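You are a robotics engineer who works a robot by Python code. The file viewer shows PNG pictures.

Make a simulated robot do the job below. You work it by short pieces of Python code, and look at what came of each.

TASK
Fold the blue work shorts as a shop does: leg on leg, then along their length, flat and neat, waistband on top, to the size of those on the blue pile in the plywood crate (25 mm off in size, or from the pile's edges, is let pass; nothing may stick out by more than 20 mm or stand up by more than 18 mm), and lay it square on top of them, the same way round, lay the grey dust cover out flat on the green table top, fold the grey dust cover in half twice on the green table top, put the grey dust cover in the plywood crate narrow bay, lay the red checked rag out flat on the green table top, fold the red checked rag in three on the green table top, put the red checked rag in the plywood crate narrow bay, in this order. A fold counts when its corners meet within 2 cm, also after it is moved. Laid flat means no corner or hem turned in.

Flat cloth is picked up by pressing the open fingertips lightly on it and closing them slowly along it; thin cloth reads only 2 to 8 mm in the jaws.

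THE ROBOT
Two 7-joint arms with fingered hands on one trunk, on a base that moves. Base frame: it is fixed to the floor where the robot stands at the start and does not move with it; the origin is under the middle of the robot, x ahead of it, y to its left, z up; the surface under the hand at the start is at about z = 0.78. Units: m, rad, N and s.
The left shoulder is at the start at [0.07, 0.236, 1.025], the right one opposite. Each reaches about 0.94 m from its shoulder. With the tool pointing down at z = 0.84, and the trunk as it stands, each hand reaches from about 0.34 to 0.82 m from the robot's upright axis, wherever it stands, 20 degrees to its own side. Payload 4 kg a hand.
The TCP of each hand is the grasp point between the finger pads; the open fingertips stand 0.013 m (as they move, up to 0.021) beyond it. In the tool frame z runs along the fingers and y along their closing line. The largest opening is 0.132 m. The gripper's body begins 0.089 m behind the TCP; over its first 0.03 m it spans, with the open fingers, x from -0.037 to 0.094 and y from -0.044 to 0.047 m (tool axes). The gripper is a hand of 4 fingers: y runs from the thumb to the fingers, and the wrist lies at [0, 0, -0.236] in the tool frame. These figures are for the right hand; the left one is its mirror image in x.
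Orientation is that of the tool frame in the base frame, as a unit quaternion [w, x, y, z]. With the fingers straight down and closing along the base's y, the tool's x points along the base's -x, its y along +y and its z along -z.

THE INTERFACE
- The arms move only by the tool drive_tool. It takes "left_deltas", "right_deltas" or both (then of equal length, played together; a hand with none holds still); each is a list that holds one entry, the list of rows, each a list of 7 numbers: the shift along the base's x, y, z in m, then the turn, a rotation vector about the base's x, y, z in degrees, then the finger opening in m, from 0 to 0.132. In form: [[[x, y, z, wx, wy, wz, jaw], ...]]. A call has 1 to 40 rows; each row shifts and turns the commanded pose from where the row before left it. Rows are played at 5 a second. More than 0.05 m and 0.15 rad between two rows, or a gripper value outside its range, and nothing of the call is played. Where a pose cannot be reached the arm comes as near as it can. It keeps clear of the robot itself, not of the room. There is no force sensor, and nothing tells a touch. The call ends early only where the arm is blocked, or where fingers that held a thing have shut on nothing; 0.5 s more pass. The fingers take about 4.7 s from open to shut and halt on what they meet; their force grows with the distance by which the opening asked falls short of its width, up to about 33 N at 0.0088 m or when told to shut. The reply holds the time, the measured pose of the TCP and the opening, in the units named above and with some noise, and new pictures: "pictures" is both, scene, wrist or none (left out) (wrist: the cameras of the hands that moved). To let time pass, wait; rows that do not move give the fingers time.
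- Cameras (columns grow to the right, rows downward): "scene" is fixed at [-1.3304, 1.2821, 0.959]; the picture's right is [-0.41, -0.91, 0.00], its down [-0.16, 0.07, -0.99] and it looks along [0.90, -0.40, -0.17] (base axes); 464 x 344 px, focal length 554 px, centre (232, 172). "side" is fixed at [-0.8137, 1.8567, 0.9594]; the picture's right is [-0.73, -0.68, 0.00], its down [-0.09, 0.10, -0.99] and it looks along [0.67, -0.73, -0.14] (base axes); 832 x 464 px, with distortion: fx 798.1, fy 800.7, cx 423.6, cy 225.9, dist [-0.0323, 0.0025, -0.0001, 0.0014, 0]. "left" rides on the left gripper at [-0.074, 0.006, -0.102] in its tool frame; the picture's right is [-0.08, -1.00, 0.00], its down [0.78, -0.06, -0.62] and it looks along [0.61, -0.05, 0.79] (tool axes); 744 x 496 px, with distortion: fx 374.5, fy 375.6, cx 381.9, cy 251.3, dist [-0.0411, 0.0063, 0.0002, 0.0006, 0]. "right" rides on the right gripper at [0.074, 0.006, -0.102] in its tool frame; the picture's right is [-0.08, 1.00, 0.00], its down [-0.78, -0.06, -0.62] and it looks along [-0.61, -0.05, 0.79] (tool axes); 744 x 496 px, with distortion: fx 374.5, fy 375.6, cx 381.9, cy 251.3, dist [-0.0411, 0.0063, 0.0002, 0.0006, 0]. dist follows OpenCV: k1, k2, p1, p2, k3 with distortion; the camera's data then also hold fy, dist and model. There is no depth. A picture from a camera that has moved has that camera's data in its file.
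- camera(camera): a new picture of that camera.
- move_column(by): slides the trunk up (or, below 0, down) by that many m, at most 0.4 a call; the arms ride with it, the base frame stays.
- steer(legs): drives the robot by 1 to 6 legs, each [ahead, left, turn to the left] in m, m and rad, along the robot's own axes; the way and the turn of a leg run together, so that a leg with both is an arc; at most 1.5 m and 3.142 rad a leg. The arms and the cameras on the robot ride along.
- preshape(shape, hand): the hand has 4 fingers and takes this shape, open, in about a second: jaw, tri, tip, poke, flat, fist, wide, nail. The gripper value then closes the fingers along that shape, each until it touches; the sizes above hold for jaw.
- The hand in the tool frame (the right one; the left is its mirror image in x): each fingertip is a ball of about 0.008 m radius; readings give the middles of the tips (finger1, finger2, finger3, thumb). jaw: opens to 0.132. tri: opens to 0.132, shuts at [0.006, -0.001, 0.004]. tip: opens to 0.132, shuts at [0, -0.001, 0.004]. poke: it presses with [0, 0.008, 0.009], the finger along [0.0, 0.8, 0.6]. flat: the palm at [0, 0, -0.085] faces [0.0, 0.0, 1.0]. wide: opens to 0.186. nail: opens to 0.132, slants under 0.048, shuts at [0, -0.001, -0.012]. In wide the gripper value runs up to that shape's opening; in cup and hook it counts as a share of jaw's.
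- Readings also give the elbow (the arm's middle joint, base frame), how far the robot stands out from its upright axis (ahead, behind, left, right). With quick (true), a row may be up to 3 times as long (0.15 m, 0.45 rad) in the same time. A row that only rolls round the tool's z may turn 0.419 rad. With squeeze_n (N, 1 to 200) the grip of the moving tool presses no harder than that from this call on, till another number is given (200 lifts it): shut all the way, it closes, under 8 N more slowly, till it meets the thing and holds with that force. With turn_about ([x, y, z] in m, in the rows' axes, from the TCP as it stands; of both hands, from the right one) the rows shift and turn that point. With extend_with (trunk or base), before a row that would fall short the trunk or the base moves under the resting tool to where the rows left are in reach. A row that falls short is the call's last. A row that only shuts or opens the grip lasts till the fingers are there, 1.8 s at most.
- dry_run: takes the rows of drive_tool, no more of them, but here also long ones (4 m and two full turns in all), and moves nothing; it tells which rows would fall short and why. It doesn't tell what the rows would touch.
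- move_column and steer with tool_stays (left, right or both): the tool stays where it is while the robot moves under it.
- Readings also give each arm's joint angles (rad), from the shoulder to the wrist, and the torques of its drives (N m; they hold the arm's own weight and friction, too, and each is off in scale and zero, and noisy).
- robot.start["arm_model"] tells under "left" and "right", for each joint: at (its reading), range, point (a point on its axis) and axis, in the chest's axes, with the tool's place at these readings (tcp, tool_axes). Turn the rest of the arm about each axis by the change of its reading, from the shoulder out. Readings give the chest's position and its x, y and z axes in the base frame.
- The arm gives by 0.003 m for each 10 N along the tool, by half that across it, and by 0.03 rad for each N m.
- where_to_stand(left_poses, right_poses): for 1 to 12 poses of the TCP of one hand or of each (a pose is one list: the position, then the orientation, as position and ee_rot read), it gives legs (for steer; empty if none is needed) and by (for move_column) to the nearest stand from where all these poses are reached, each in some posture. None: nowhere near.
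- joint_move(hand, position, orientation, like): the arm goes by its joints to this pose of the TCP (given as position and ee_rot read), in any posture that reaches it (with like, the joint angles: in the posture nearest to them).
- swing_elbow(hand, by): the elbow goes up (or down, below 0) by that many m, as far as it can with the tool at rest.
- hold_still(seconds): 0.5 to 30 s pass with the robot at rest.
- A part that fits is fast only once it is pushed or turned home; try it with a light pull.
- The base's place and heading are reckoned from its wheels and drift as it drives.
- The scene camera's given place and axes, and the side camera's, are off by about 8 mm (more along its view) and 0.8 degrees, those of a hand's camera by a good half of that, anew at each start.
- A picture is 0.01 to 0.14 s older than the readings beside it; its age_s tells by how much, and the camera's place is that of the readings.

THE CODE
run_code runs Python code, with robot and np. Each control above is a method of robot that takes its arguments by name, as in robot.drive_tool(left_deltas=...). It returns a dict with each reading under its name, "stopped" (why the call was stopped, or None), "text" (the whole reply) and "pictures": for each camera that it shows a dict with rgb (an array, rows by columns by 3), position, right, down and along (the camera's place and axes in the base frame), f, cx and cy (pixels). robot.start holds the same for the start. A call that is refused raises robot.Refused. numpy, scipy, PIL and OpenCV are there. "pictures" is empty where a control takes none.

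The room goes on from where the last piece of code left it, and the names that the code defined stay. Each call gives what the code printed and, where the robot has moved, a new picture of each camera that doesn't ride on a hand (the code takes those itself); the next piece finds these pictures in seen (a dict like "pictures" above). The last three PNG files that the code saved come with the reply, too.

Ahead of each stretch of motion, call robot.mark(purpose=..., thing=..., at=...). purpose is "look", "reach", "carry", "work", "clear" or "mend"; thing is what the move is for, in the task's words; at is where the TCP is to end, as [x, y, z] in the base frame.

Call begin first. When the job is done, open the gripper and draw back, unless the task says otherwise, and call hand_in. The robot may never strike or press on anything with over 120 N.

Request:
begin()

```text
The code runs in /workdir/runs/start0.
t: 0.0
left_position: [0.3879, 0.418, 1.0448]
left_ee_rot: [-0.002, 0.001, 1.0, -0.002]
left_gripper_width: 0.1318
left_shape: jaw
left_fingertips: [[-0.0229, 0.0741, 0.0047], [-0.0004, 0.0738, 0.0045], [0.0227, 0.0747, 0.0043], [-0.0008, -0.0761, 0.0037]]
left_joint angles: [0.054, 2.557, 0.183, 1.838, -1.436, 1.005, -2.733]
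left_joint torques: [8.39, 9.55, 5.41, -6.6, -0.02, -0.03, 0.0]
left_elbow: [0.085, 0.423, 1.3191]
right_position: [0.4841, 0.0529, 1.0016]
right_ee_rot: [0.003, 0.003, 1.0, -0.003]
right_gripper_width: 0.1319
right_shape: jaw
right_fingertips: [[0.0233, 0.0743, 0.0043], [-0.0004, 0.0741, 0.0052], [-0.0235, 0.0743, 0.0044], [-0.0001, -0.0749, 0.0046]]
right_joint angles: [2.541, -0.07, -2.047, 1.41, -1.225, 1.031, 1.426]
right_joint torques: [12.78, 6.47, 3.85, -5.09, -0.04, -0.04, -0.07]
right_elbow: [0.2772, -0.1829, 1.3011]
trunk travel left (down, up): [-0.505, 0.435]
robot x, y, heading: [0.0052, 0.0032, -0.002]
stands out: [0.53, 0.29, 0.5, 0.3]
chest position: [0.0029, 0.0017, 1.0251]
chest axes: [[1.0, 0.0, -0.0026], [0.0, 1.0, -0.0016], [0.0026, 0.0016, 1.0]]
at 0 s; pictures: scene, side
```

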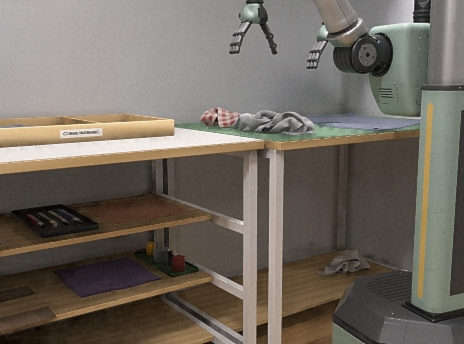

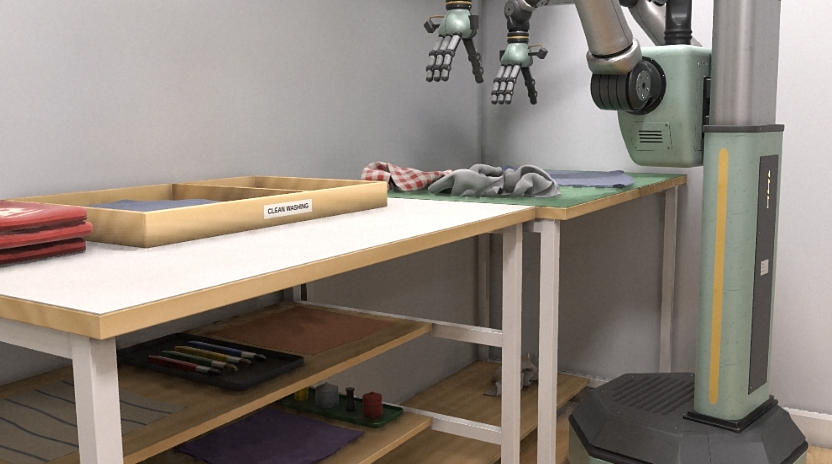

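```python
from PIL import Image
import json, os
print(robot.start.keys())
print(robot.start['arm_model'])
P={}
for c in ['left','right','side']:
    r=robot.camera(camera=c)
    p=r['pictures'][c]; P[c]=p
    print(c,{k:v for k,v in p.items() if k!='rgb'})
    im=Image.fromarray(p['rgb'])
    im.resize((im.width*2,im.height*2),Image.LANCZOS).save(f'{c}0.png')
print(os.getcwd())
```

```text
dict_keys(['stopped', 'text', 't', 'left_position', 'left_ee_rot', 'left_gripper_width', 'left_shape', 'left_fingertips', 'left_joint angles', 'left_joint torques', 'left_elbow', 'right_position', 'right_ee_rot', 'right_gripper_width', 'right_shape', 'right_fingertips', 'right_joint angles', 'right_joint torques', 'right_elbow', 'trunk travel left (down, up)', 'robot x, y, heading', 'stands out', 'chest position', 'chest axes', 'pictures', 'arm_model'])
{'left': {'at': [0.05358, 2.55603, 0.18291, 1.83783, -1.43676, 1.00566, -2.73266], 'range': [[-1.15192, 2.96706], [-0.40143, 2.56563], [-2.56563, 2.56563], [0.03491, 2.51327], [-1.46608, 1.46608], [-2.00713, 2.00713], [-3.00197, 3.00197]], 'point': [[0.0673, 0.1606, 0.0007], [0.0673, 0.2338, 0.0008], [0.0625, 0.2913, 0.0876], [0.0817, 0.4205, 0.2951], [0.3556, 0.3542, 0.302], [0.3822, 0.4149, 0.2599], [0.3822, 0.4149, 0.2049]], 'axis': [[0.0, -1.0, -0.0016], [0.9984, -0.0001, 0.0561], [0.0468, -0.5512, -0.833], [0.2121, 0.8204, -0.531], [-0.2125, -0.4916, -0.8445], [-0.9169, 0.3991, -0.0016], [-0.0014, 0.0007, 1.0]], 'slides': [False, False, False, False, False, False, False], 'tcp': [0.3825, 0.4147, 0.0236], 'tool_axes': [[-1.0, 0.0016, -0.0014], [0.0016, 1.0, -0.0007], [0.0014, -0.0007, -1.0]]}, 'right': {'at': [2.54085, -0.07051, -2.04797, 1.40935, -1.22505, 1.03114, 1.42611], 'range': [[-1.15192, 2.96706], [-0.40143, 2.56563], [-2.56563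, 2.56563], [0.03491, 2.51327], [-1.46608, 1.46608], [-2.00713, 2.00713], [-3.00197, 3.00197]], 'point': [[0.0673, -0.1639, 0.0002], [0.0673, -0.2372, 0.0001], [0.1259, -0.23, 0.086], [0.2733, -0.1853, 0.2767], [0.4095, 0.0606, 0.2555], [0.4764, 0.0504, 0.2159], [0.477, 0.0502, 0.1609]], 'axis': [[0.0, -1.0, -0.0016], [0.8264, 0.0009, -0.5631], [0.5617, 0.0692, 0.8244], [-0.7523, 0.4574, 0.4742], [0.4991, -0.0742, 0.8634], [0.1498, 0.9887, -0.0016], [0.0103, -0.0032, -0.9999]], 'slides': [False, False, False, False, False, False, False], 'tcp': [0.4789, 0.0496, -0.0204], 'tool_axes': [[-0.9999, 0.0057, -0.0103], [0.0057, 1.0, -0.0031], [0.0103, -0.0032, -0.9999]]}}
left {'position': array([0.4615, 0.4243, 1.145 ]), 'right': array([ 0.075 , -0.9972,  0.0049]), 'down': array([-0.7814, -0.0557,  0.6215]), 'along': array([-0.6195, -0.0504, -0.7833]), 'f': 374.5, 'cx': 381.9, 'cy': 251.3, 'fy': 375.6, 'dist': array([-0.0411,  0.0063,  0.0002,  0.0006,  0.    ]), 'model': 'radial', 'age_s': 0.051}
right {'position': array([0.4098, 0.0596, 1.1032]), 'right': array([ 0.0839,  0.9964, -0.0076]), 'down': array([ 0.7825, -0.0611,  0.6196]), 'along': array([ 0.617 , -0.0579, -0.7849]), 'f': 374.5, 'cx': 381.9, 'cy': 251.3, 'fy': 375.6, 'dist': array([-0.0411,  0.0063,  0.0002,  0.0006,  0.    ]), 'model': 'radial', 'age_s': 0.045}
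side {'position': array([-0.8137,  1.8567,  0.9594]), 'right': array([-0.7348, -0.6782,  0.    ]), 'down': array([-0.0931,  0.1008, -0.9905]), 'along': array([ 0.6718, -0.7279, -0.1372]), 'f': 798.1, 'cx': 423.6, 'cy': 225.9, 'fy': 800.7, 'dist': array([-0.0323,  0.0025, -0.0001,  0.0014,  0.    ]), 'model': 'radial', 'age_s': 0.05}
/workdir/runs/start0
at 0 s; pictures: left0.png, right0.png, side0.png
```

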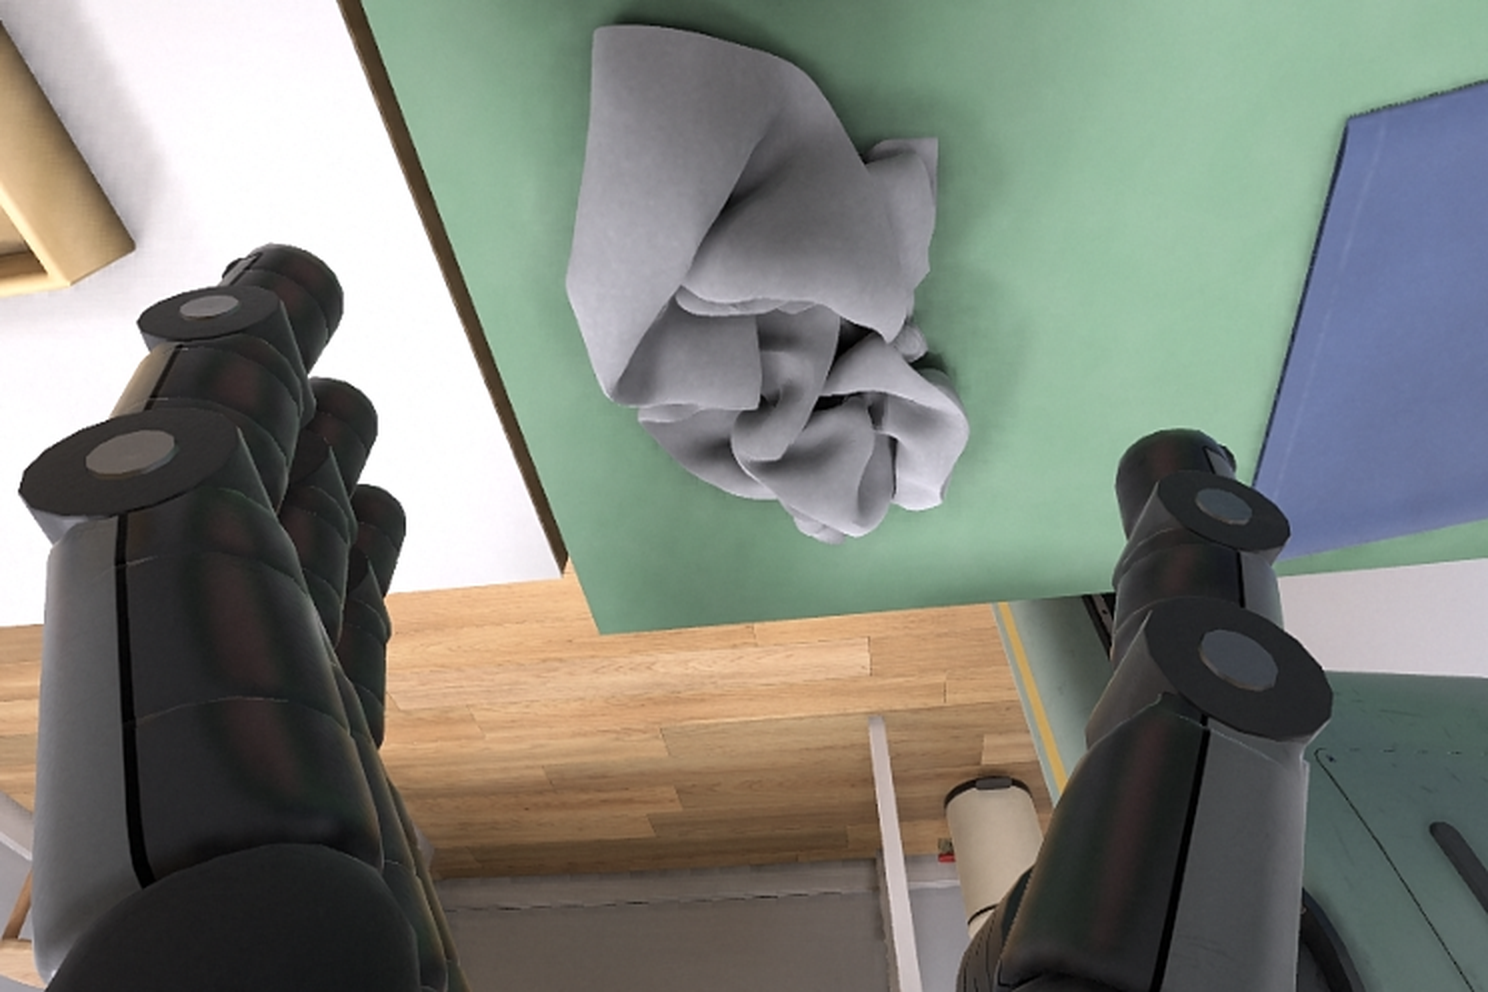

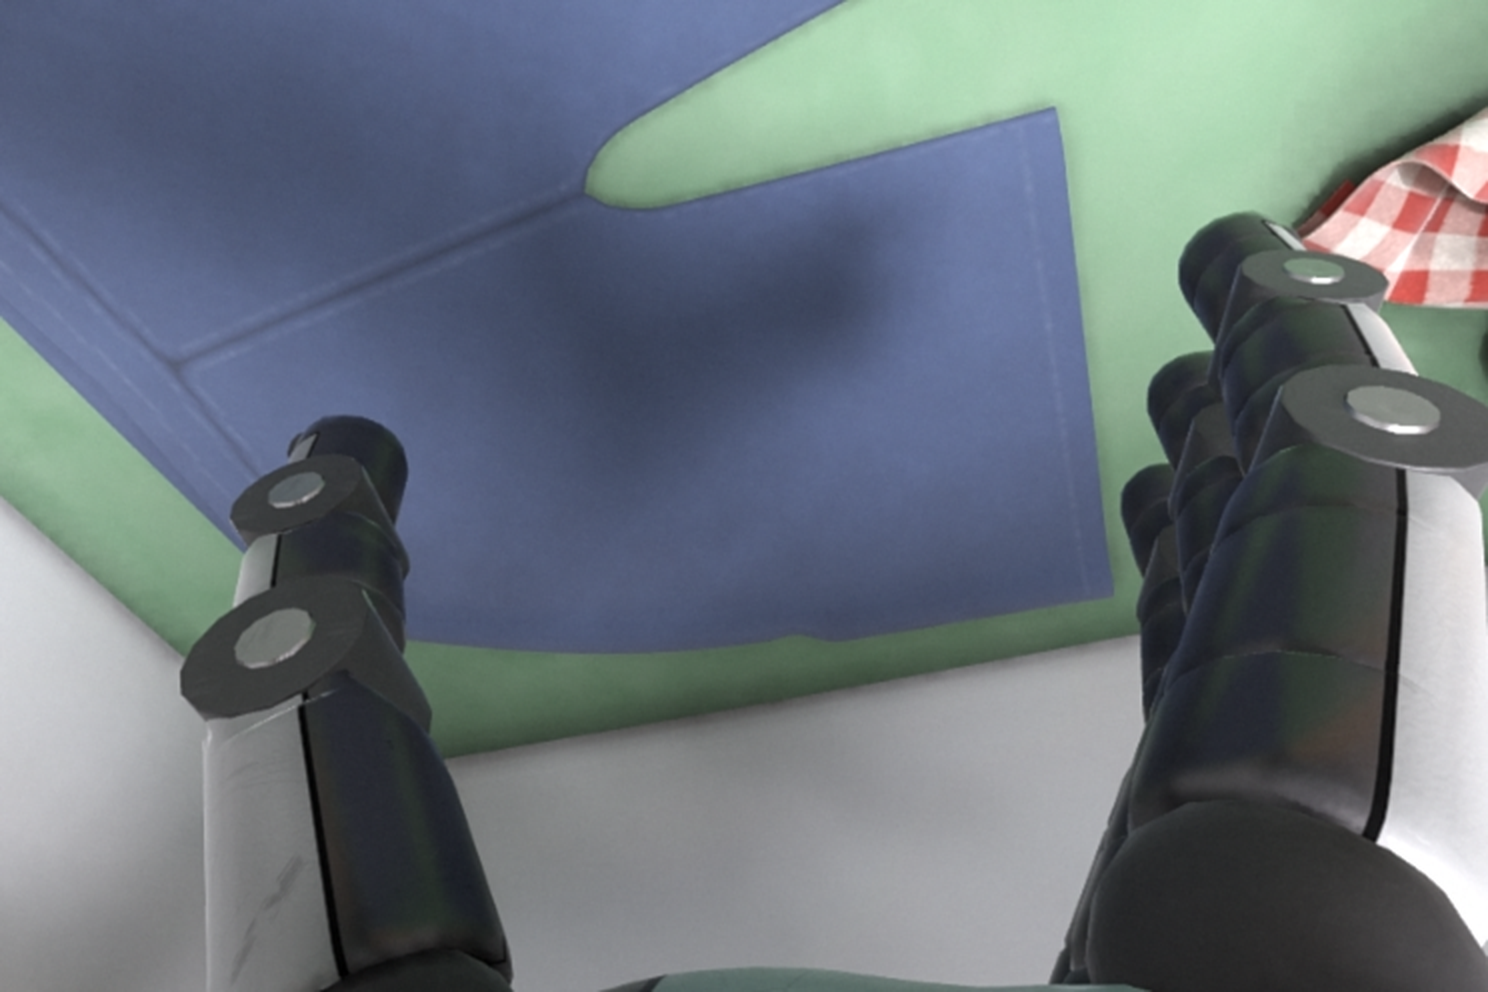

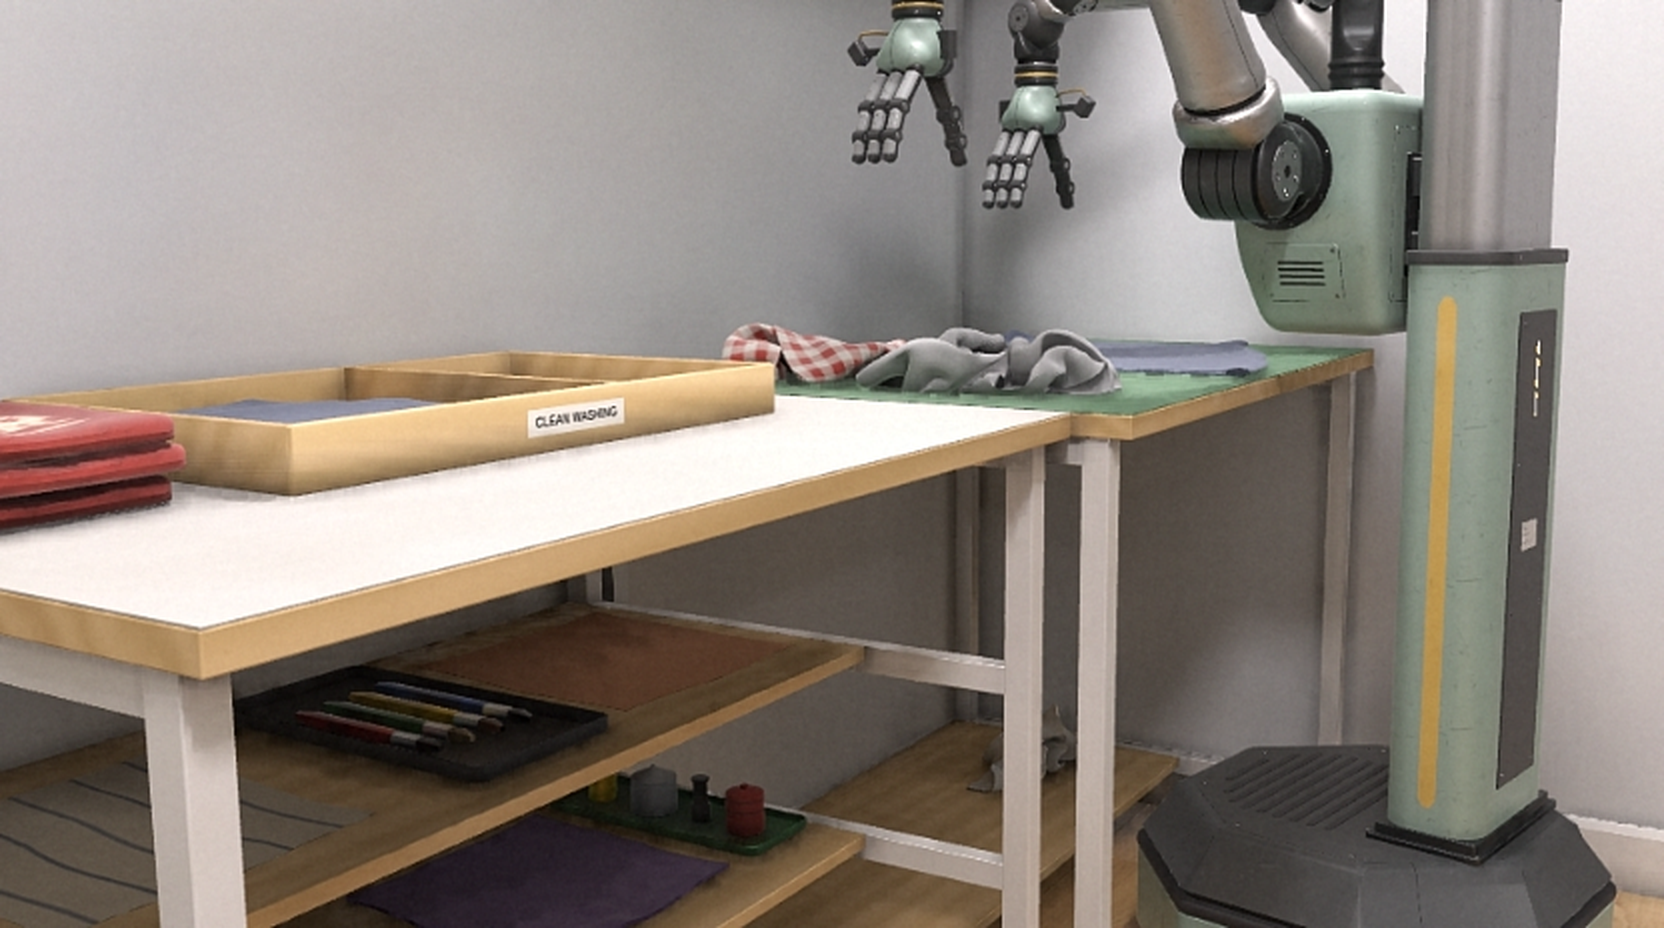

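```python
import cv2
from PIL import ImageDraw
from scipy.spatial.transform import Rotation as Rot
def camK(p):
    return np.array([[p['f'],0,p['cx']],[0,p.get('fy',p['f']),p['cy']],[0,0,1.]]), np.array(p.get('dist',np.zeros(5)),float)
def camR(p):
    return np.array([p['right'],p['down'],p['along']],float)
def proj(p,X):
    X=np.asarray(X,float); sh=X.shape[:-1]
    Xc=(X.reshape(-1,3)-p['position'])@camR(p).T
    K,d=camK(p)
    z=Xc[:,2]; x=Xc[:,0]/z; y=Xc[:,1]/z
    r2=x*x+y*y
    rad=1+d[0]*r2+d[1]*r2*r2+d[4]*r2**3
    xd=x*rad+2*d[2]*x*y+d[3]*(r2+2*x*x); yd=y*rad+d[2]*(r2+2*y*y)+2*d[3]*x*y
    u=K[0,0]*xd+K[0,2]; v=K[1,1]*yd+K[1,2]
    bad=(z<=0.01)|(r2>4)
    u[bad]=-1e4; v[bad]=-1e4
    return np.stack([u,v],-1).reshape(sh+(2,))
def ray(p,u,v):
    K,d=camK(p)
    n=cv2.undistortPoints(np.array([[[u,v]]],float),K,d)[0,0]
    r=camR(p).T@np.array([n[0],n[1],1.]); return r/np.linalg.norm(r)
def bp(p,u,v,z=0.78):
    r=ray(p,u,v); t=(z-p['position'][2])/r[2]; return p['position']+t*r
def tri(obs):
    A=np.zeros((3,3));b=np.zeros(3)
    for p,u,v in obs:
        r=ray(p,u,v); M=np.eye(3)-np.outer(r,r); A+=M; b+=M@p['position']
    X=np.linalg.solve(A,b)
    return X,[np.round(proj(p,X)-[u,v],1) for p,u,v in obs]
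def ortho(p,xr=(0.15,0.95),yr=(-0.55,0.75),z=0.78,s=1000):
    # picture: up = +x, left = +y
    H=int((xr[1]-xr[0])*s); W=int((yr[1]-yr[0])*s)
    xs=xr[1]-(np.arange(H)+.5)/s; ys=yr[1]-(np.arange(W)+.5)/s
    X=np.stack(list(np.meshgrid(xs,ys,indexing='ij'))+[np.full((H,W),z)],-1)
    uv=proj(p,X).astype(np.float32)
    return cv2.remap(p['rgb'],uv[...,0],uv[...,1],cv2.INTER_CUBIC,borderMode=cv2.BORDER_CONSTANT)
def grid(img,xr,yr,s=1000,step=0.05):
    im=Image.fromarray(img).convert('RGB'); d=ImageDraw.Draw(im,'RGBA')
    for x in np.arange(np.ceil(xr[0]/step-1e-6)*step,xr[1]+1e-6,step):
        v=(xr[1]-x)*s; d.line([(0,v),(im.width,v)],fill=(255,255,0,70)); d.text((2,v+1),f'{x:.2f}',fill=(255,255,0,255))
    for y in np.arange(np.ceil(yr[0]/step-1e-6)*step,yr[1]+1e-6,step):
        u=(yr[1]-y)*s; d.line([(u,0),(u,im.height)],fill=(255,255,0,70)); d.text((u+2,2),f'{y:.2f}',fill=(255,255,0,255))
    return im
def top(p,name,xr=(0.15,0.95),yr=(-0.55,0.75),z=0.78,s=1000,step=0.05):
    grid(ortho(p,xr,yr,z,s),xr,yr,s,step).save(name)
def show(p,name,k=2):
    im=Image.fromarray(p['rgb']); im.resize((int(im.width*k),int(im.height*k)),Image.LANCZOS).save(name)
def cam(c):
    return robot.camera(camera=c)['pictures'][c]
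top(P['left'],'a.png');top(P['right'],'b.png')
top(P['side'],'c.png',xr=(0.1,1.0),yr=(-0.55,1.7),s=700)
```

```text
at 0 s; pictures: a.png, b.png, c.png
```

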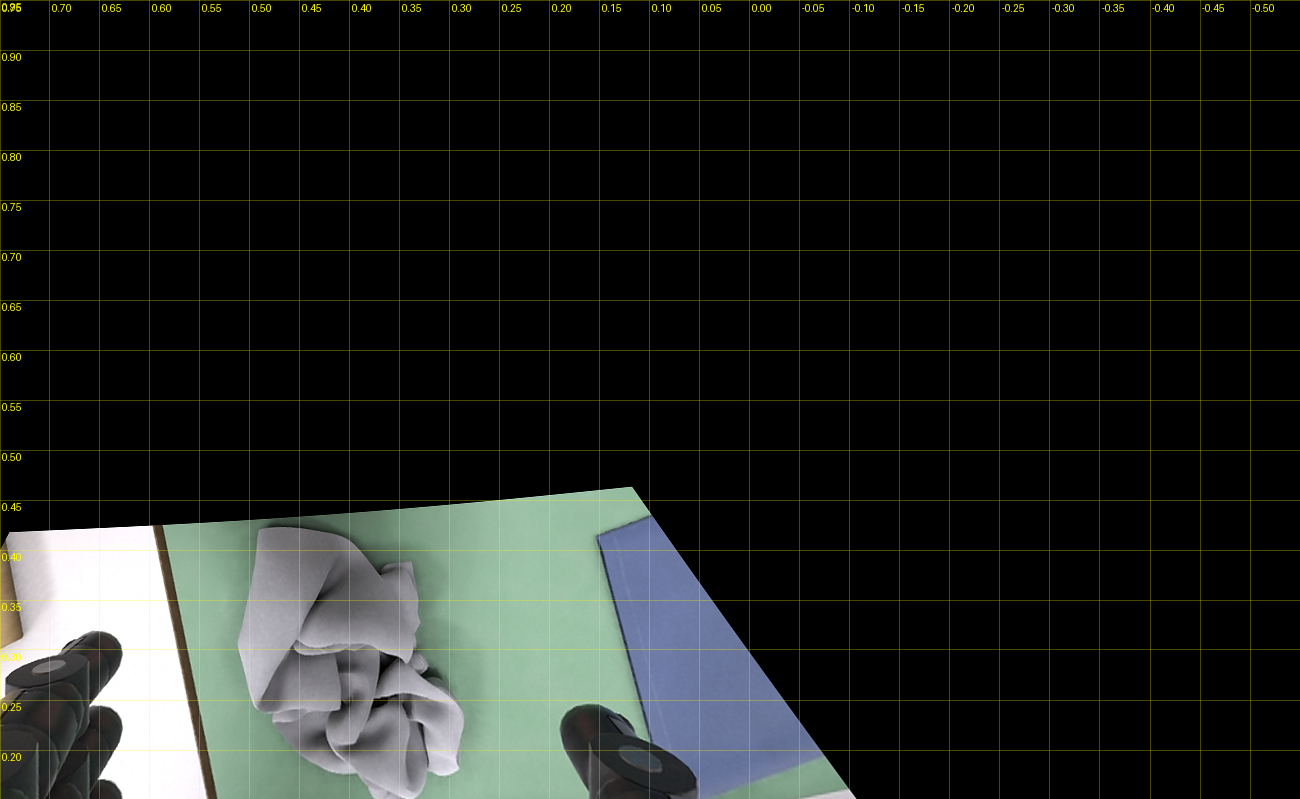

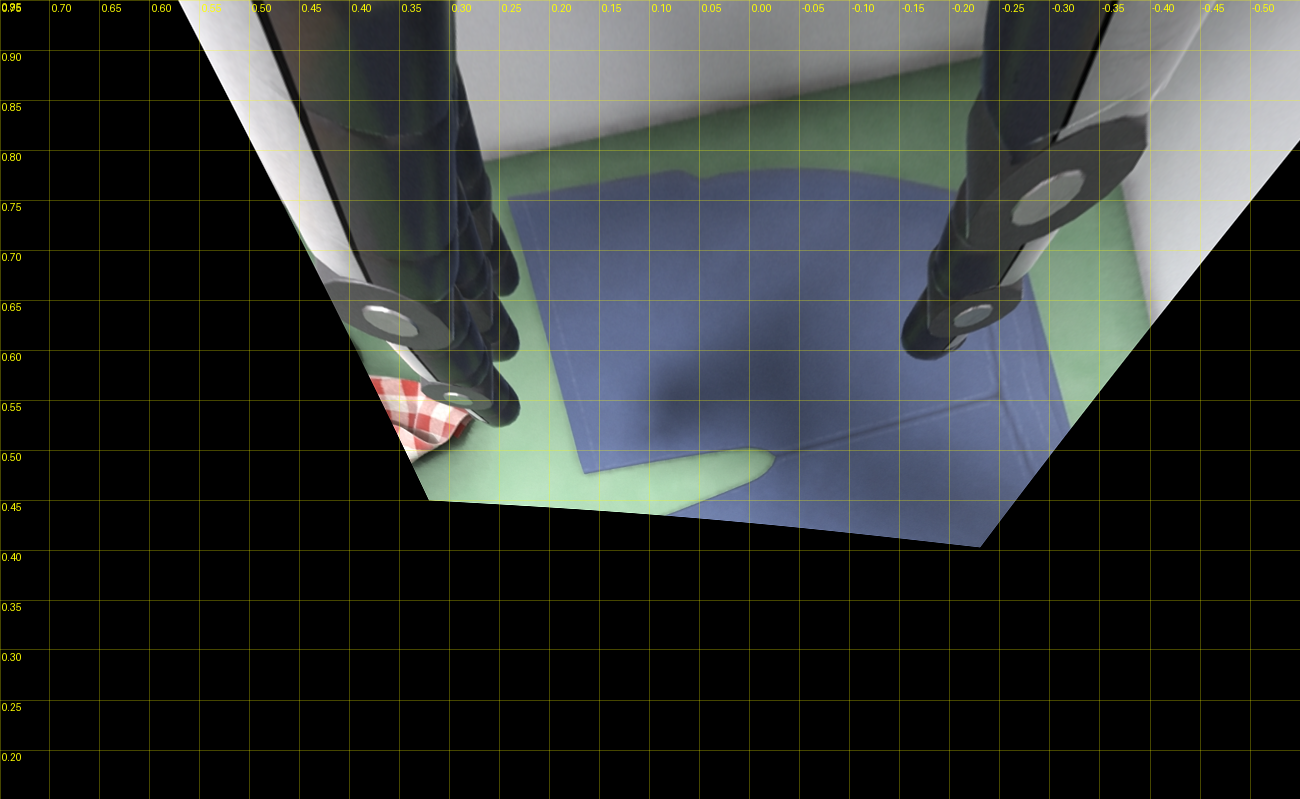

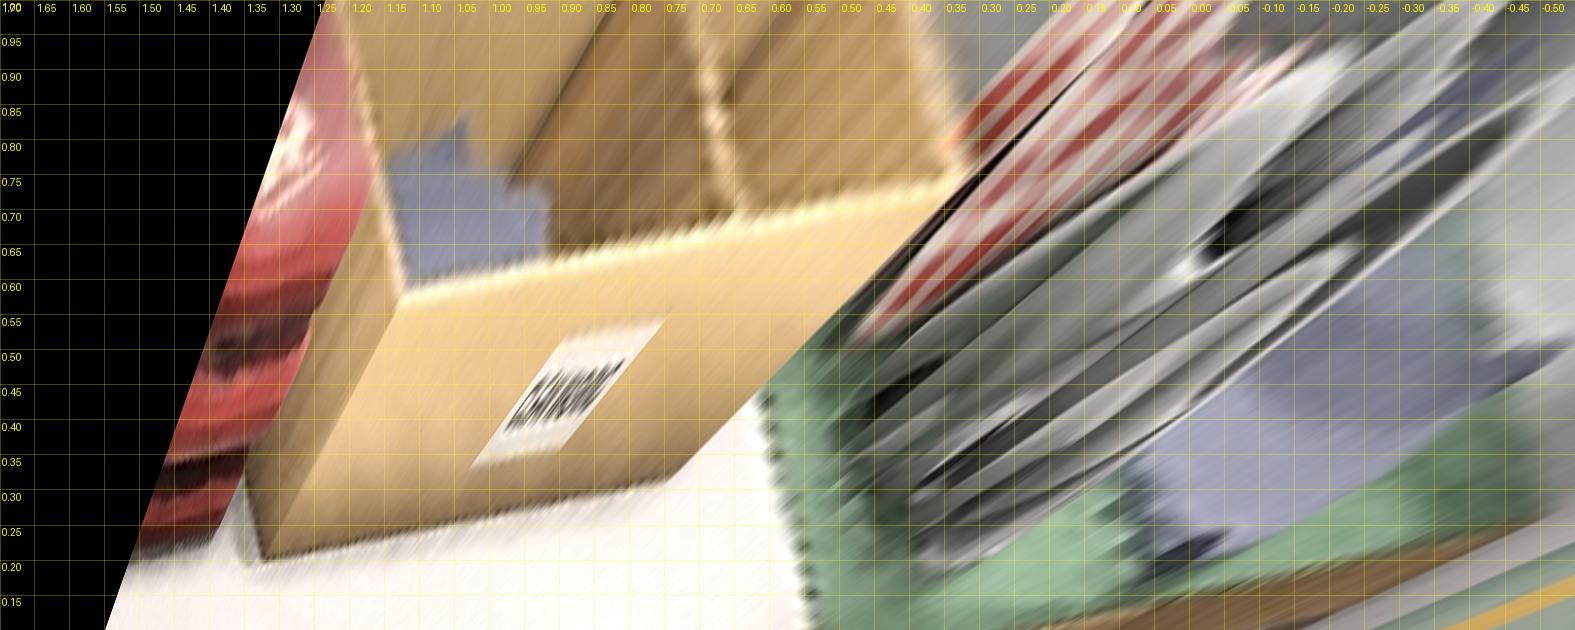

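```python
from scipy.optimize import least_squares
AM=robot.start['arm_model']
def rotv(a,t):
    return Rot.from_rotvec(np.asarray(a)/np.linalg.norm(a)*t).as_matrix()
def rodr(a,t):
    K=np.array([[0,-a[2],a[1]],[a[2],0,-a[0]],[-a[1],a[0],0]]); return np.eye(3)+np.sin(t)*K+(1-np.cos(t))*K@K
for h in AM:
    AM[h]['A']=np.array(AM[h]['axis'])/np.linalg.norm(AM[h]['axis'],axis=1)[:,None]
    AM[h]['Pt']=np.array(AM[h]['point']); AM[h]['rg']=np.array(AM[h]['range'])
    U,_,Vt=np.linalg.svd(np.array(AM[h]['tool_axes']).T); AM[h]['R0']=U@Vt
def fk(h,q,full=False):
    m=AM[h]; R=np.eye(3); t=np.zeros(3); pts=[];ax=[]
    for i in range(7):
        pts.append(R@m['Pt'][i]+t); ax.append(R@m['A'][i])
        Ri=rodr(m['A'][i],q[i]-m['at'][i]); ti=m['Pt'][i]-Ri@m['Pt'][i]
        t=R@ti+t; R=R@Ri
    p=R@np.array(m['tcp'])+t; Rt=R@m['R0']
    return (p,Rt,np.array(pts),np.array(ax)) if full else (p,Rt)
def ik(h,p,R,q0,iters=80,marg=0.03):
    rg=AM[h]['rg']; q=np.clip(np.array(q0,float),rg[:,0]+marg,rg[:,1]-marg)
    for it in range(iters):
        pc,Rc,pts,ax=fk(h,q,True)
        e=np.r_[p-pc,0.3*Rot.from_matrix(R@Rc.T).as_rotvec()]
        if np.linalg.norm(e)<3e-4: break
        J=np.vstack([np.cross(ax,pc-pts).T,0.3*ax.T])
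        free=np.ones(7)
        for k in range(3):
            Jf=J*free
            dq=Jf.T@np.linalg.solve(Jf@Jf.T+1e-3*np.eye(6),e)
            hit=((q+dq<rg[:,0]+marg)&(q<=rg[:,0]+marg+1e-6))|((q+dq>rg[:,1]-marg)&(q>=rg[:,1]-marg-1e-6))
            if not (hit&(free>0)).any(): break
            free[hit]=0
        n=np.abs(dq).max()
        if n>0.3:dq*=0.3/n
        q=np.clip(q+dq,rg[:,0]+marg,rg[:,1]-marg)
    return q,np.linalg.norm(e)
def q2R(q): return Rot.from_quat([q[1],q[2],q[3],q[0]]).as_matrix()
def R2q(R):
    x=Rot.from_matrix(R).as_quat(); return [float(x[3]),float(x[0]),float(x[1]),float(x[2])]
np.set_printoptions(precision=4,suppress=True,linewidth=160)
S=robot.start
# table edges from hand pictures
L=P['left'];Rr=P['right'];Sd=P['side']
for n,(u,v) in dict(gcorner=(600,633),gnear2=(1480,558),gleft=(362,0),wcorner=(560,577),wnear=(0,625),crate1=(134,248),crate2=(70,290),hem_in=(1348,117)).items():
    print(n,bp(L,u/2-.25,v/2-.25))
for n,(u,v) in dict(far1=(445,759),far2=(1140,634),r1=(0,497),r2=(185,657),hemfo=(1113,595),hemfi=(1056,106),crotch=(585,187),seam=(178,364)).items():
    print(n,bp(Rr,u/2-.25,v/2-.25))
for n,(u,v) in dict(gcorner=(1131,418),gright=(1373,349),wfar=(200,628),wc=(1070,415),cr1=(293,494),cr2=(775,413)).items():
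    print(n,bp(Sd,u/2-.25,v/2-.25))
print(tri([(L,300,316.3),(Sd,565.2,208.8)]))
show(robot.start['pictures']['scene'],'a.png',3)
```

```text
gcorner [0.0452 0.5103 0.78  ]
gnear2 [ 0.16   -0.0943  0.78  ]
gleft [0.4249 0.5866 0.78  ]
wcorner [0.0996 0.5339 0.78  ]
wnear [0.0176 0.959  0.78  ]
crate1 [0.3126 0.7281 0.78  ]
crate2 [0.2881 0.7723 0.78  ]
hem_in [0.4141 0.1535 0.78  ]
far1 [ 0.8939 -0.2302  0.78  ]
far2 [0.7889 0.2671 0.78  ]
r1 [ 0.6251 -0.4019  0.78  ]
r2 [ 0.766 -0.37   0.78 ]
hemfo [0.7516 0.2422 0.78  ]
hemfi [0.4759 0.1661 0.78  ]
crotch [ 0.4914 -0.0247  0.78  ]
seam [ 0.5542 -0.2459  0.78  ]
gcorner [0.0268 0.5412 0.78  ]
gright [ 0.2543 -0.4932  0.78  ]
wfar [-0.114  1.537  0.78 ]
wc [0.0849 0.5603 0.78  ]
cr1 [0.2048 1.3197 0.78  ]
cr2 [0.3108 0.7451 0.78  ]
(array([0.0442, 0.5113, 0.7771]), [array([-0.6, -1.1]), array([ 0.8, -0.6])])
at 0 s; pictures: a.png
```

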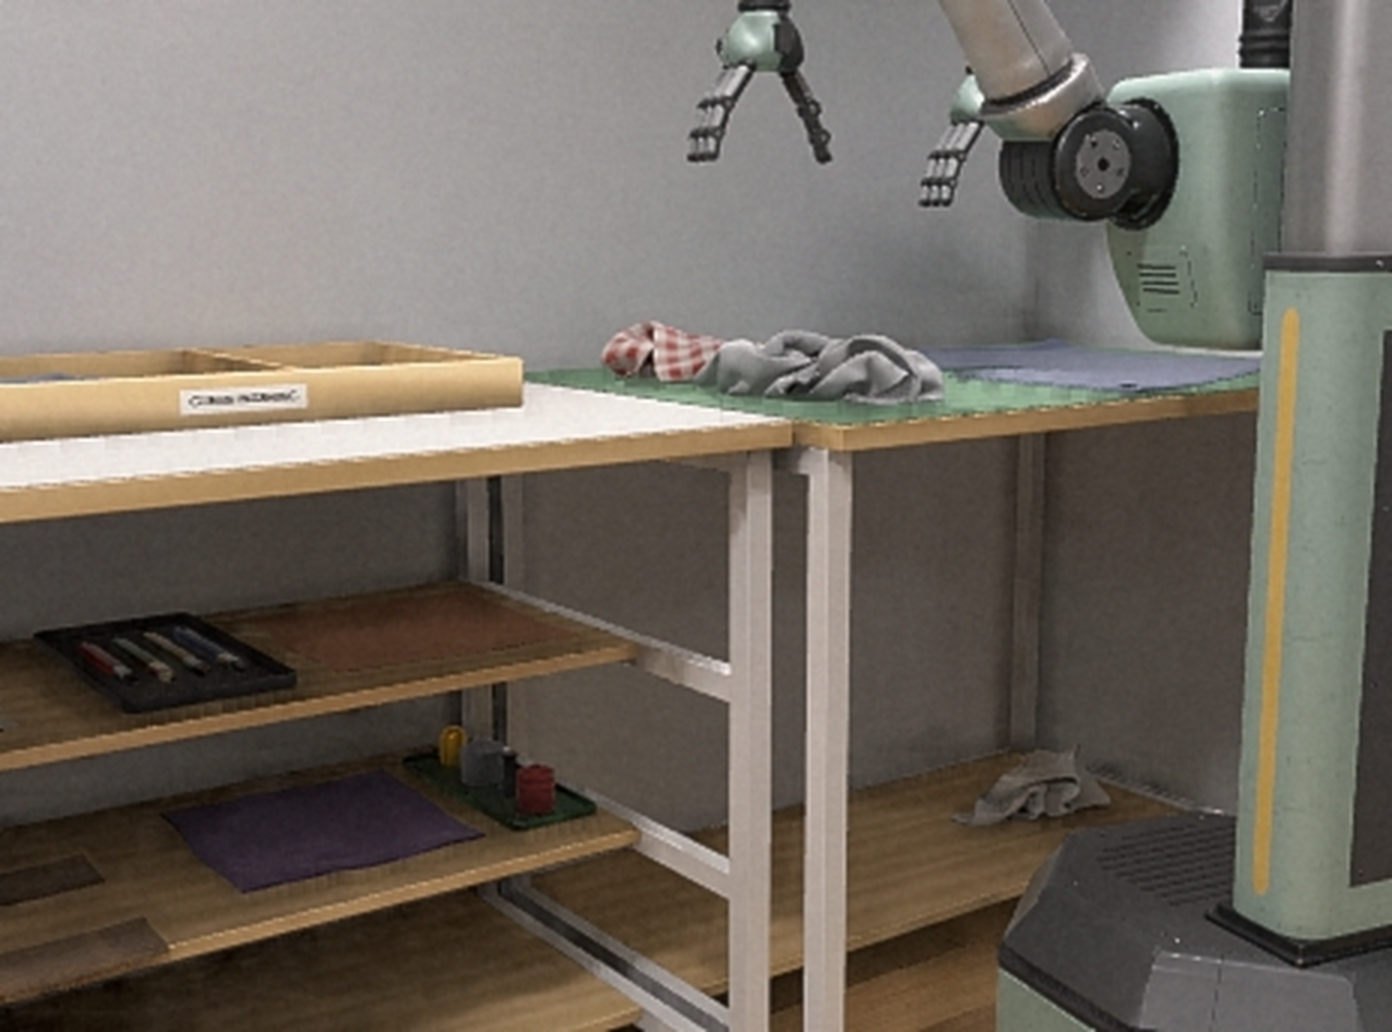

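```python
TH=np.radians(11.3); cT,sT=np.cos(TH),np.sin(TH)
RT=np.array([[cT,-sT,0],[sT,cT,0],[0,0,1]])
def T2B(p): return RT@np.asarray(p,float)
def B2T(p): return RT.T@np.asarray(p,float)
# wall corner
r=B2T(ray(Sd,481,100)); o=B2T(Sd['position'])
for uw in (0.83,0.85,0.88): print(o+r*(uw-o[0])/r[0])
Sc=robot.start['pictures']['scene']
r2=B2T(ray(Sc,1030/3,250/3)); o2=B2T(Sc['position'])
for uw in (0.83,0.85,0.88): print(o2+r2*(uw-o2[0])/r2[0])
print('skirting',B2T(bp(Sd,1640/2,893/2,0.0)))
def Rtool(yaw,tilt=0,tdir=0):
    # yaw: direction (deg, base) of tool y (thumb->fingers); tilt: tool z leans toward direction tdir (deg)
    a=np.radians(yaw); y=np.array([np.cos(a),np.sin(a),0]); z=np.array([0,0,-1.]); x=np.cross(y,z)
    R=np.stack([x,y,z],1)
    d=np.array([np.cos(np.radians(tdir)),np.sin(np.radians(tdir)),0])
    return rodr(np.cross(z,d),np.radians(tilt))@R
rng=np.random.default_rng(0)
import time
t0=time.time()
def reach(h,p,R,seeds):
    for q0 in seeds:
        q,e=ik(h,p,R,q0,iters=40)
        if e<1e-3: return q
    return None
seeds=[np.array([2.54,-0.07,-2.05,1.41,-1.2,1.03,1.4]),np.array([0.5,1.2,-0.5,1.5,-1.2,0.5,0]),np.array([0.8,0.6,-1,1.2,-1.0,0.0,0]),np.array([1,1.2,-1.5,1.2,-1,1,0])]
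for up in (0,0.15,0.3):
    print('up',up)
    for x in np.arange(0.85,0.1,-0.05):
        s=''
        for y in np.arange(0.3,-0.5,-0.1):
            q=reach('right',np.array([x,y,0.785-1.025-up]),Rtool(90),seeds)
            s+=' #' if q is not None else ' .'
        print(f'{x:.2f}',s)
print(time.time()-t0)
```

```text
[ 0.83   -0.4648  1.01  ]
[ 0.85   -0.5035  1.0108]
[ 0.88   -0.5615  1.012 ]
[ 0.83   -0.4651  0.9245]
[ 0.85   -0.4861  0.9241]
[ 0.88   -0.5177  0.9236]
skirting [-0.2739 -0.5167  0.    ]
up 0
0.85  . . . . . . . .
0.80  . . . . . . . .
0.75  . . . . . . . .
0.70  . . . . # # # .
0.65  . . . # # # # #
0.60  . . # # # # # #
0.55  . . # # # # # #
0.50  . . # # # # # #
0.45  . . # # # # # #
0.40  . # # # # # # #
0.35  . # # # # # # #
0.30  . . # # . . . #
0.25  . . # # . . . .
0.20  . . # . . . . .
0.15  . . # . . . . .
up 0.15
0.85  . . . . . . . .
0.80  . . . . . . . .
0.75  . . . . . # . .
0.70  . . . # # # # #
0.65  . . . # # # # #
0.60  . . . # # # # #
0.55  . . # # # # # #
0.50  . . # # # # # #
0.45  . . # # # # # #
0.40  . . # # # # # #
0.35  . . # # # # # #
0.30  . . # # # # # #
0.25  . . # # . . . #
0.20  . . # # . . . .
0.15  . . . # . . . .
up 0.3
0.85  . . . . . . . .
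0.80  . . . . . . . .
0.75  . . . . . . . .
0.70  . . . . . # # .
0.65  . . . # # # # #
0.60  . . . # # # # #
0.55  . . # # # # # #
0.50  . . # # # # # #
0.45  . . # # # # # #
0.40  . . # # # # # #
0.35  . . # # # # # #
0.30  . # # # # # # #
0.25  . . # # # # # #
0.20  . . # # # # # #
0.15  . . # # # # # #
16.027907371520996
at 0 s; pictures: none, as the robot has not moved
```

```python
ST={'r':robot.start}
def upd(r):
    ST['r']=r
    if r.get('stopped'): print('STOPPED:',r['stopped'])
    return r
def pose(h):
    r=ST['r']; return np.array(r[h+'_position'],float),q2R(r[h+'_ee_rot'])
def qnow(h): return np.array(ST['r'][h+'_joint angles'],float)
def chest():
    r=ST['r']; return np.array(r['chest position'],float),np.array(r['chest axes'],float).T
CAMT={'left':(np.array([-0.074,0.006,-0.102]),np.array([[-0.08,-1,0],[0.78,-0.06,-0.62],[0.61,-0.05,0.79]])),
      'right':(np.array([0.074,0.006,-0.102]),np.array([[-0.08,1,0],[-0.78,-0.06,-0.62],[-0.61,-0.05,0.79]]))}
for h in CAMT:
    p0,R0=pose(h); CAMT[h]=(R0.T@(P[h]['position']-p0),camR(P[h])@R0); print(CAMT[h])
def vcam(h,p,R):
    c=dict(P[h]); c['position']=p+R@CAMT[h][0]; M=CAMT[h][1]@R.T; c['right'],c['down'],c['along']=M; return c
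def lookpose(h,cpos,target,roll,pix=(382,170)):
    # tool pose so that target is at pixel pix
    d=np.array([(pix[0]-381.9)/374.5,(pix[1]-251.3)/375.6,1]); d/=np.linalg.norm(d)
    dt=CAMT[h][1].T@d
    w=np.asarray(target,float)-cpos; w/=np.linalg.norm(w)
    R=Rot.align_vectors([w],[dt])[0].as_matrix()
    R=rodr(w,np.radians(roll))@R
    return cpos-R@CAMT[h][0],R
def iktrack(h,p1,R1,q=None,p0=None,R0=None,n=12,ch=None):
    c,Rc=chest() if ch is None else ch
    if q is None: q=qnow(h); p0,R0=pose(h)
    rv=Rot.from_matrix(R1@R0.T).as_rotvec(); worst=0
    for s in np.linspace(0,1,n+1)[1:]:
        p=p0+(p1-p0)*s; R=Rot.from_rotvec(rv*s).as_matrix()@R0
        q,e=ik(h,Rc.T@(p-c),Rc.T@R,q,iters=25); worst=max(worst,e)
    return q,worst
tgt=T2B([0.62,1.06,0.81]); print(tgt)
p0,R0=pose('left')
for cp in ([0.33,0.92,1.22],[0.36,0.85,1.25]):
  for roll in range(0,360,30):
    p,R=lookpose('left',np.array(cp),tgt,roll)
    q,w=iktrack('left',p,R,n=8)
    print(roll,p,R[:,2],round(np.degrees(np.linalg.norm(Rot.from_matrix(R@R0.T).as_rotvec()))),q,round(w,4))
```

```text
(array([-0.0732,  0.006 , -0.1005]), array([[-0.077 , -0.9971, -0.0012],
       [ 0.7838, -0.0597, -0.6181],
       [ 0.6163, -0.0485,  0.786 ]]))
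(array([ 0.0737,  0.0056, -0.1021]), array([[-0.0779,  0.9969,  0.0021],
       [-0.7866, -0.0601, -0.6145],
       [-0.6126, -0.0495,  0.7889]]))
[0.4003 1.1609 0.81  ]
0 [0.3463 0.9626 1.1042] [ 0.1667  0.8242 -0.5411] 96 [ 0.0893  2.1867 -0.3297  1.0271 -1.0034 -0.089  -2.2643] 0.0003
30 [0.3357 0.9666 1.1047] [ 0.3779  0.7427 -0.5529] 72 [ 0.3736  2.1499 -0.4816  1.057  -0.888   0.0519 -2.897 ] 0.0002
60 [0.3283 0.9746 1.1082] [ 0.523   0.5828 -0.6219] 53 [ 0.1456  2.3003 -0.9013  0.9236 -0.2884  0.6533 -2.9718] 0.0192
90 [0.3262 0.9844 1.1136] [ 0.5632  0.3875 -0.7298] 47 [-0.2362  2.022  -0.8516  0.1766  0.2901  1.2655 -2.972 ] 0.079
120 [0.3299 0.9934 1.1195] [ 0.4877  0.2091 -0.8476] 58 [-0.1538  1.9593 -1.0154  0.0649  0.731   1.4137 -2.972 ] 0.1438
150 [0.3384 0.9992 1.1243] [ 0.3168  0.0955 -0.9437] 78 [-0.1425  2.1023 -1.3251  0.2865  1.1409  1.2798 -2.972 ] 0.156
180 [0.3495 1.0002 1.1268] [ 0.0962  0.0769 -0.9924] 103 [-0.5143  1.9989 -0.9322  0.0649  1.4361  1.5643 -2.972 ] 0.3611
210 [0.3602 0.9962 1.1263] [-0.115   0.1585 -0.9806] 129 [-1.1219  2.3424 -1.493   1.6859 -1.4361 -1.9771 -2.2418] 0.5266
240 [0.3675 0.9882 1.1228] [-0.2601  0.3184 -0.9116] 156 [-1.1219  2.4329 -1.4346  1.9014 -1.4361 -1.9771 -2.972 ] 0.5506
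270 [0.3696 0.9784 1.1174] [-0.3003  0.5137 -0.8037] 176 [-0.871   2.2412 -1.1465  0.0694  0.0069  1.4724  0.3564] 0.0575
300 [0.3659 0.9694 1.1115] [-0.2249  0.692  -0.6859] 149 [-0.8983  2.2971 -1.1474  0.1764 -0.0424  1.2701 -0.1385] 0.0034
330 [0.3574 0.9636 1.1067] [-0.0539  0.8057 -0.5898] 122 [-0.4668  2.2853 -0.1734  0.6031 -1.1326  0.1706 -1.7437] 0.0003
0 [0.3737 0.9027 1.1381] [-0.0203  0.8716 -0.4898] 112 [-0.1657  2.3637 -0.2218  1.0816 -1.1961 -0.1069 -1.7802] 0.0003
30 [0.3623 0.9037 1.1377] [ 0.2054  0.8506 -0.484 ] 86 [ 0.2105  2.2909 -0.359   1.2974 -1.0482 -0.1736 -2.3732] 0.0002
60 [0.3528 0.9092 1.1407] [ 0.3939  0.7404 -0.5446] 64 [ 0.3666  2.3085 -0.5095  1.2651 -0.8835  0.0832 -2.972 ] 0.0014
90 [0.3477 0.9177 1.1463] [ 0.4949  0.5704 -0.6555] 49 [ 0.0593  2.5148 -0.9934  1.1047 -0.1161  0.6846 -2.972 ] 0.0649
120 [0.3483 0.927  1.1529] [ 0.4812  0.3862 -0.7869] 50 [-0.2392  2.1658 -0.9981  0.2602  0.586   1.314  -2.8484] 0.1383
150 [0.3545 0.9345 1.1588] [ 0.3566  0.2372 -0.9037] 65 [-0.2771  2.0705 -0.9383  0.0649  0.8737  1.5498 -2.972 ] 0.167
180 [0.3646 0.9383 1.1624] [ 0.1543  0.1632 -0.9744] 87 [-0.3865  2.0849 -0.8755  0.0649  1.2778  1.6863 -2.972 ] 0.3082
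210 [0.3759 0.9373 1.1627] [-0.0713  0.1841 -0.9803] 113 [-0.4591  2.5356 -0.4149  2.4833 -1.4361 -0.9682 -2.972 ] 0.5501
240 [0.3854 0.9318 1.1597] [-0.2599  0.2944 -0.9197] 140 [-1.1219  2.5356 -1.5629  2.0096 -1.4361 -1.9771 -2.6053] 0.5973
270 [0.3906 0.9233 1.1542] [-0.3609  0.4644 -0.8088] 167 [-1.1219  2.5356 -1.5683  2.0246 -1.4361 -1.9771 -2.972 ] 0.7085
300 [0.39   0.9141 1.1476] [-0.3472  0.6485 -0.6774] 166 [-0.9155  2.4071 -1.238   0.1774 -0.0015  1.453   0.2199] 0.008
330 [0.3838 0.9065 1.1417] [-0.2225  0.7976 -0.5606] 138 [-0.7992  2.4624 -0.2883  0.3413 -1.2973  0.4749 -1.4634] 0.0003
at 0 s; pictures: none, as the robot has not moved
```

```python
CMD={h:list(pose(h))+[0.132] for h in ('left','right')}
def sync(h=None):
    for k in ([h] if h else ['left','right']):
        p,R=pose(k); CMD[k][0]=p; CMD[k][1]=R
def rvec(R1,R0): return Rot.from_matrix(R1@R0.T).as_rotvec()
def seg_n(a,b,v=0.04,w=0.13):
    return max(1,int(np.ceil(max(np.linalg.norm(b[0]-a[0])/v,np.linalg.norm(rvec(b[1],a[1]))/w)-1e-9)))
def interp(a,b,n):
    rv=rvec(b[1],a[1])
    return [(a[0]+(b[0]-a[0])*s,Rot.from_rotvec(rv*s).as_matrix()@a[1],a[2]+(b[2]-a[2])*s) for s in np.arange(1,n+1)/n]
def W(h,p=None,R=None,j=None,base=None):
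    b=CMD[h] if base is None else base
    return (np.array(b[0] if p is None else p,float),np.array(b[1] if R is None else R),float(b[2] if j is None else j))
def path(wps,v=0.04,w=0.13):
    # wps: {hand:[(p,R,j),...]} equal count; v may be a list per segment
    hs=list(wps); cur={h:tuple(CMD[h]) for h in hs}; out={h:[] for h in hs}
    for i in range(len(wps[hs[0]])):
        vi=v[i] if isinstance(v,(list,tuple)) else v
        nx={h:W(h,*wps[h][i],base=cur[h]) for h in hs}
        n=max(seg_n(cur[h],nx[h],vi,w) for h in hs)
        for h in hs: out[h]+=interp(cur[h],nx[h],n); cur[h]=nx[h]
    return out
def torows(h,poses,start=None):
    a=tuple(CMD[h]) if start is None else start; rows=[]
    for b in poses:
        rows.append([float(x) for x in np.r_[b[0]-a[0],np.degrees(rvec(b[1],a[1])),np.clip(b[2],0,0.132)]]); a=b
    return rows
def report(hs=('left','right')):
    r=ST['r']
    for h in hs:
        p,R=pose(h)
        print(h,'pos',p,'T',B2T(p),'err',np.round((p-CMD[h][0])*1000,1),'roterr',np.round(np.degrees(rvec(R,CMD[h][1])),1),'jaw',r[h+'_gripper_width'],'q',np.round(qnow(h),2),'elbowT',np.round(B2T(r[h+'_elbow']),2))
    print('t',r['t'],'base',r['robot x, y, heading'],'chest',r['chest position'])
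def play(ps,dry=False,rep=True,**kw):
    hs=list(ps); n=len(ps[hs[0]])
    if dry:
        k=max(1,int(np.ceil(n/40))); idx=sorted(set(list(range(k-1,n,k))+[n-1]))[-40:]
        r=robot.dry_run(**{h+'_deltas':[torows(h,[ps[h][i] for i in idx])] for h in hs}); print(r['text']); return r
    for i in range(0,n,40):
        args={h+'_deltas':[torows(h,ps[h][i:i+40])] for h in hs}
        r=upd(robot.drive_tool(**args,**kw))
        for h in hs: CMD[h]=list(ps[h][min(i+39,n-1)])
        if r.get('stopped'):
            print(r['text']); break
    if rep: report(hs)
    return r
def go(v=0.04,w=0.13,dry=False,kw={},**wps):
    return play(path(wps,v,w),dry=dry,**kw)
p,R=lookpose('left',np.array([0.33,0.92,1.22]),tgt,28)
go(left=[(p,R,None)],dry=True)
robot.mark(purpose='look',thing='blue pile in the plywood crate',at=p.tolist())
r=go(left=[(p,R,None)],v=0.045)
print(r['text'])
c1=cam('left'); show(c1,'a.png'); top(c1,'b.png',xr=(0.1,0.85),yr=(0.65,1.55),z=0.82,s=1400)
```

```text
every row is in reach
left fingertips at the last pose, as now bent (base frame): [[0.289, 1.019, 1.139], [0.278, 1.011, 1.121], [0.267, 1.003, 1.102], [0.397, 0.927, 1.086]]
left pos [0.3357 0.9675 1.1038] T [0.5188 0.883  1.1038] err [-0.6  1.3 -0.8] roterr [-0.1  0.1  0.2] jaw 0.1319 q [ 0.3   2.24 -0.6   1.11 -0.78  0.13 -2.72] elbowT [0.14 0.5  1.23]
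t 3.1 base [0.0052, 0.0032, -0.002] chest [0.0024, 0.0032, 1.0254]
t: 3.1
left_position: [0.3357, 0.9675, 1.1038]
left_ee_rot: [0.361, -0.359, 0.805, 0.306]
left_gripper_width: 0.1319
left_shape: jaw
left_fingertips: [[-0.0229, 0.0741, 0.0047], [-0.0004, 0.0738, 0.0045], [0.0227, 0.0747, 0.0043], [-0.0008, -0.0761, 0.0037]]
left_joint angles: [0.304, 2.241, -0.599, 1.114, -0.775, 0.131, -2.717]
left_joint torques: [3.67, 22.05, 6.92, -5.33, 1.25, -0.63, -0.03]
left_elbow: [0.034, 0.519, 1.2261]
right_position: [0.484, 0.0531, 1.0019]
right_ee_rot: [0.003, 0.003, 1.0, -0.003]
right_gripper_width: 0.1319
right_shape: jaw
right_fingertips: [[0.0233, 0.0743, 0.0043], [-0.0004, 0.0741, 0.0052], [-0.0235, 0.0743, 0.0044], [-0.0001, -0.0749, 0.0046]]
right_joint angles: [2.539, -0.066, -2.049, 1.412, -1.225, 1.03, 1.426]
right_joint torques: [13.06, 6.38, 3.8, -4.87, -0.16, 0.0, -0.11]
right_elbow: [0.277, -0.1839, 1.302]
left joints allow a turn about the tool's z of: [1.047, -6.283]
trunk travel left (down, up): [-0.505, 0.435]
robot x, y, heading: [0.0052, 0.0032, -0.002]
stands out: [0.53, 0.29, 1.04, 0.3]
chest position: [0.0024, 0.0032, 1.0254]
chest axes: [[1.0, 0.0, -0.0024], [0.0, 1.0, -0.0031], [0.0024, 0.0031, 1.0]]
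at 3 s; pictures: scene, side, a.png, b.png
```

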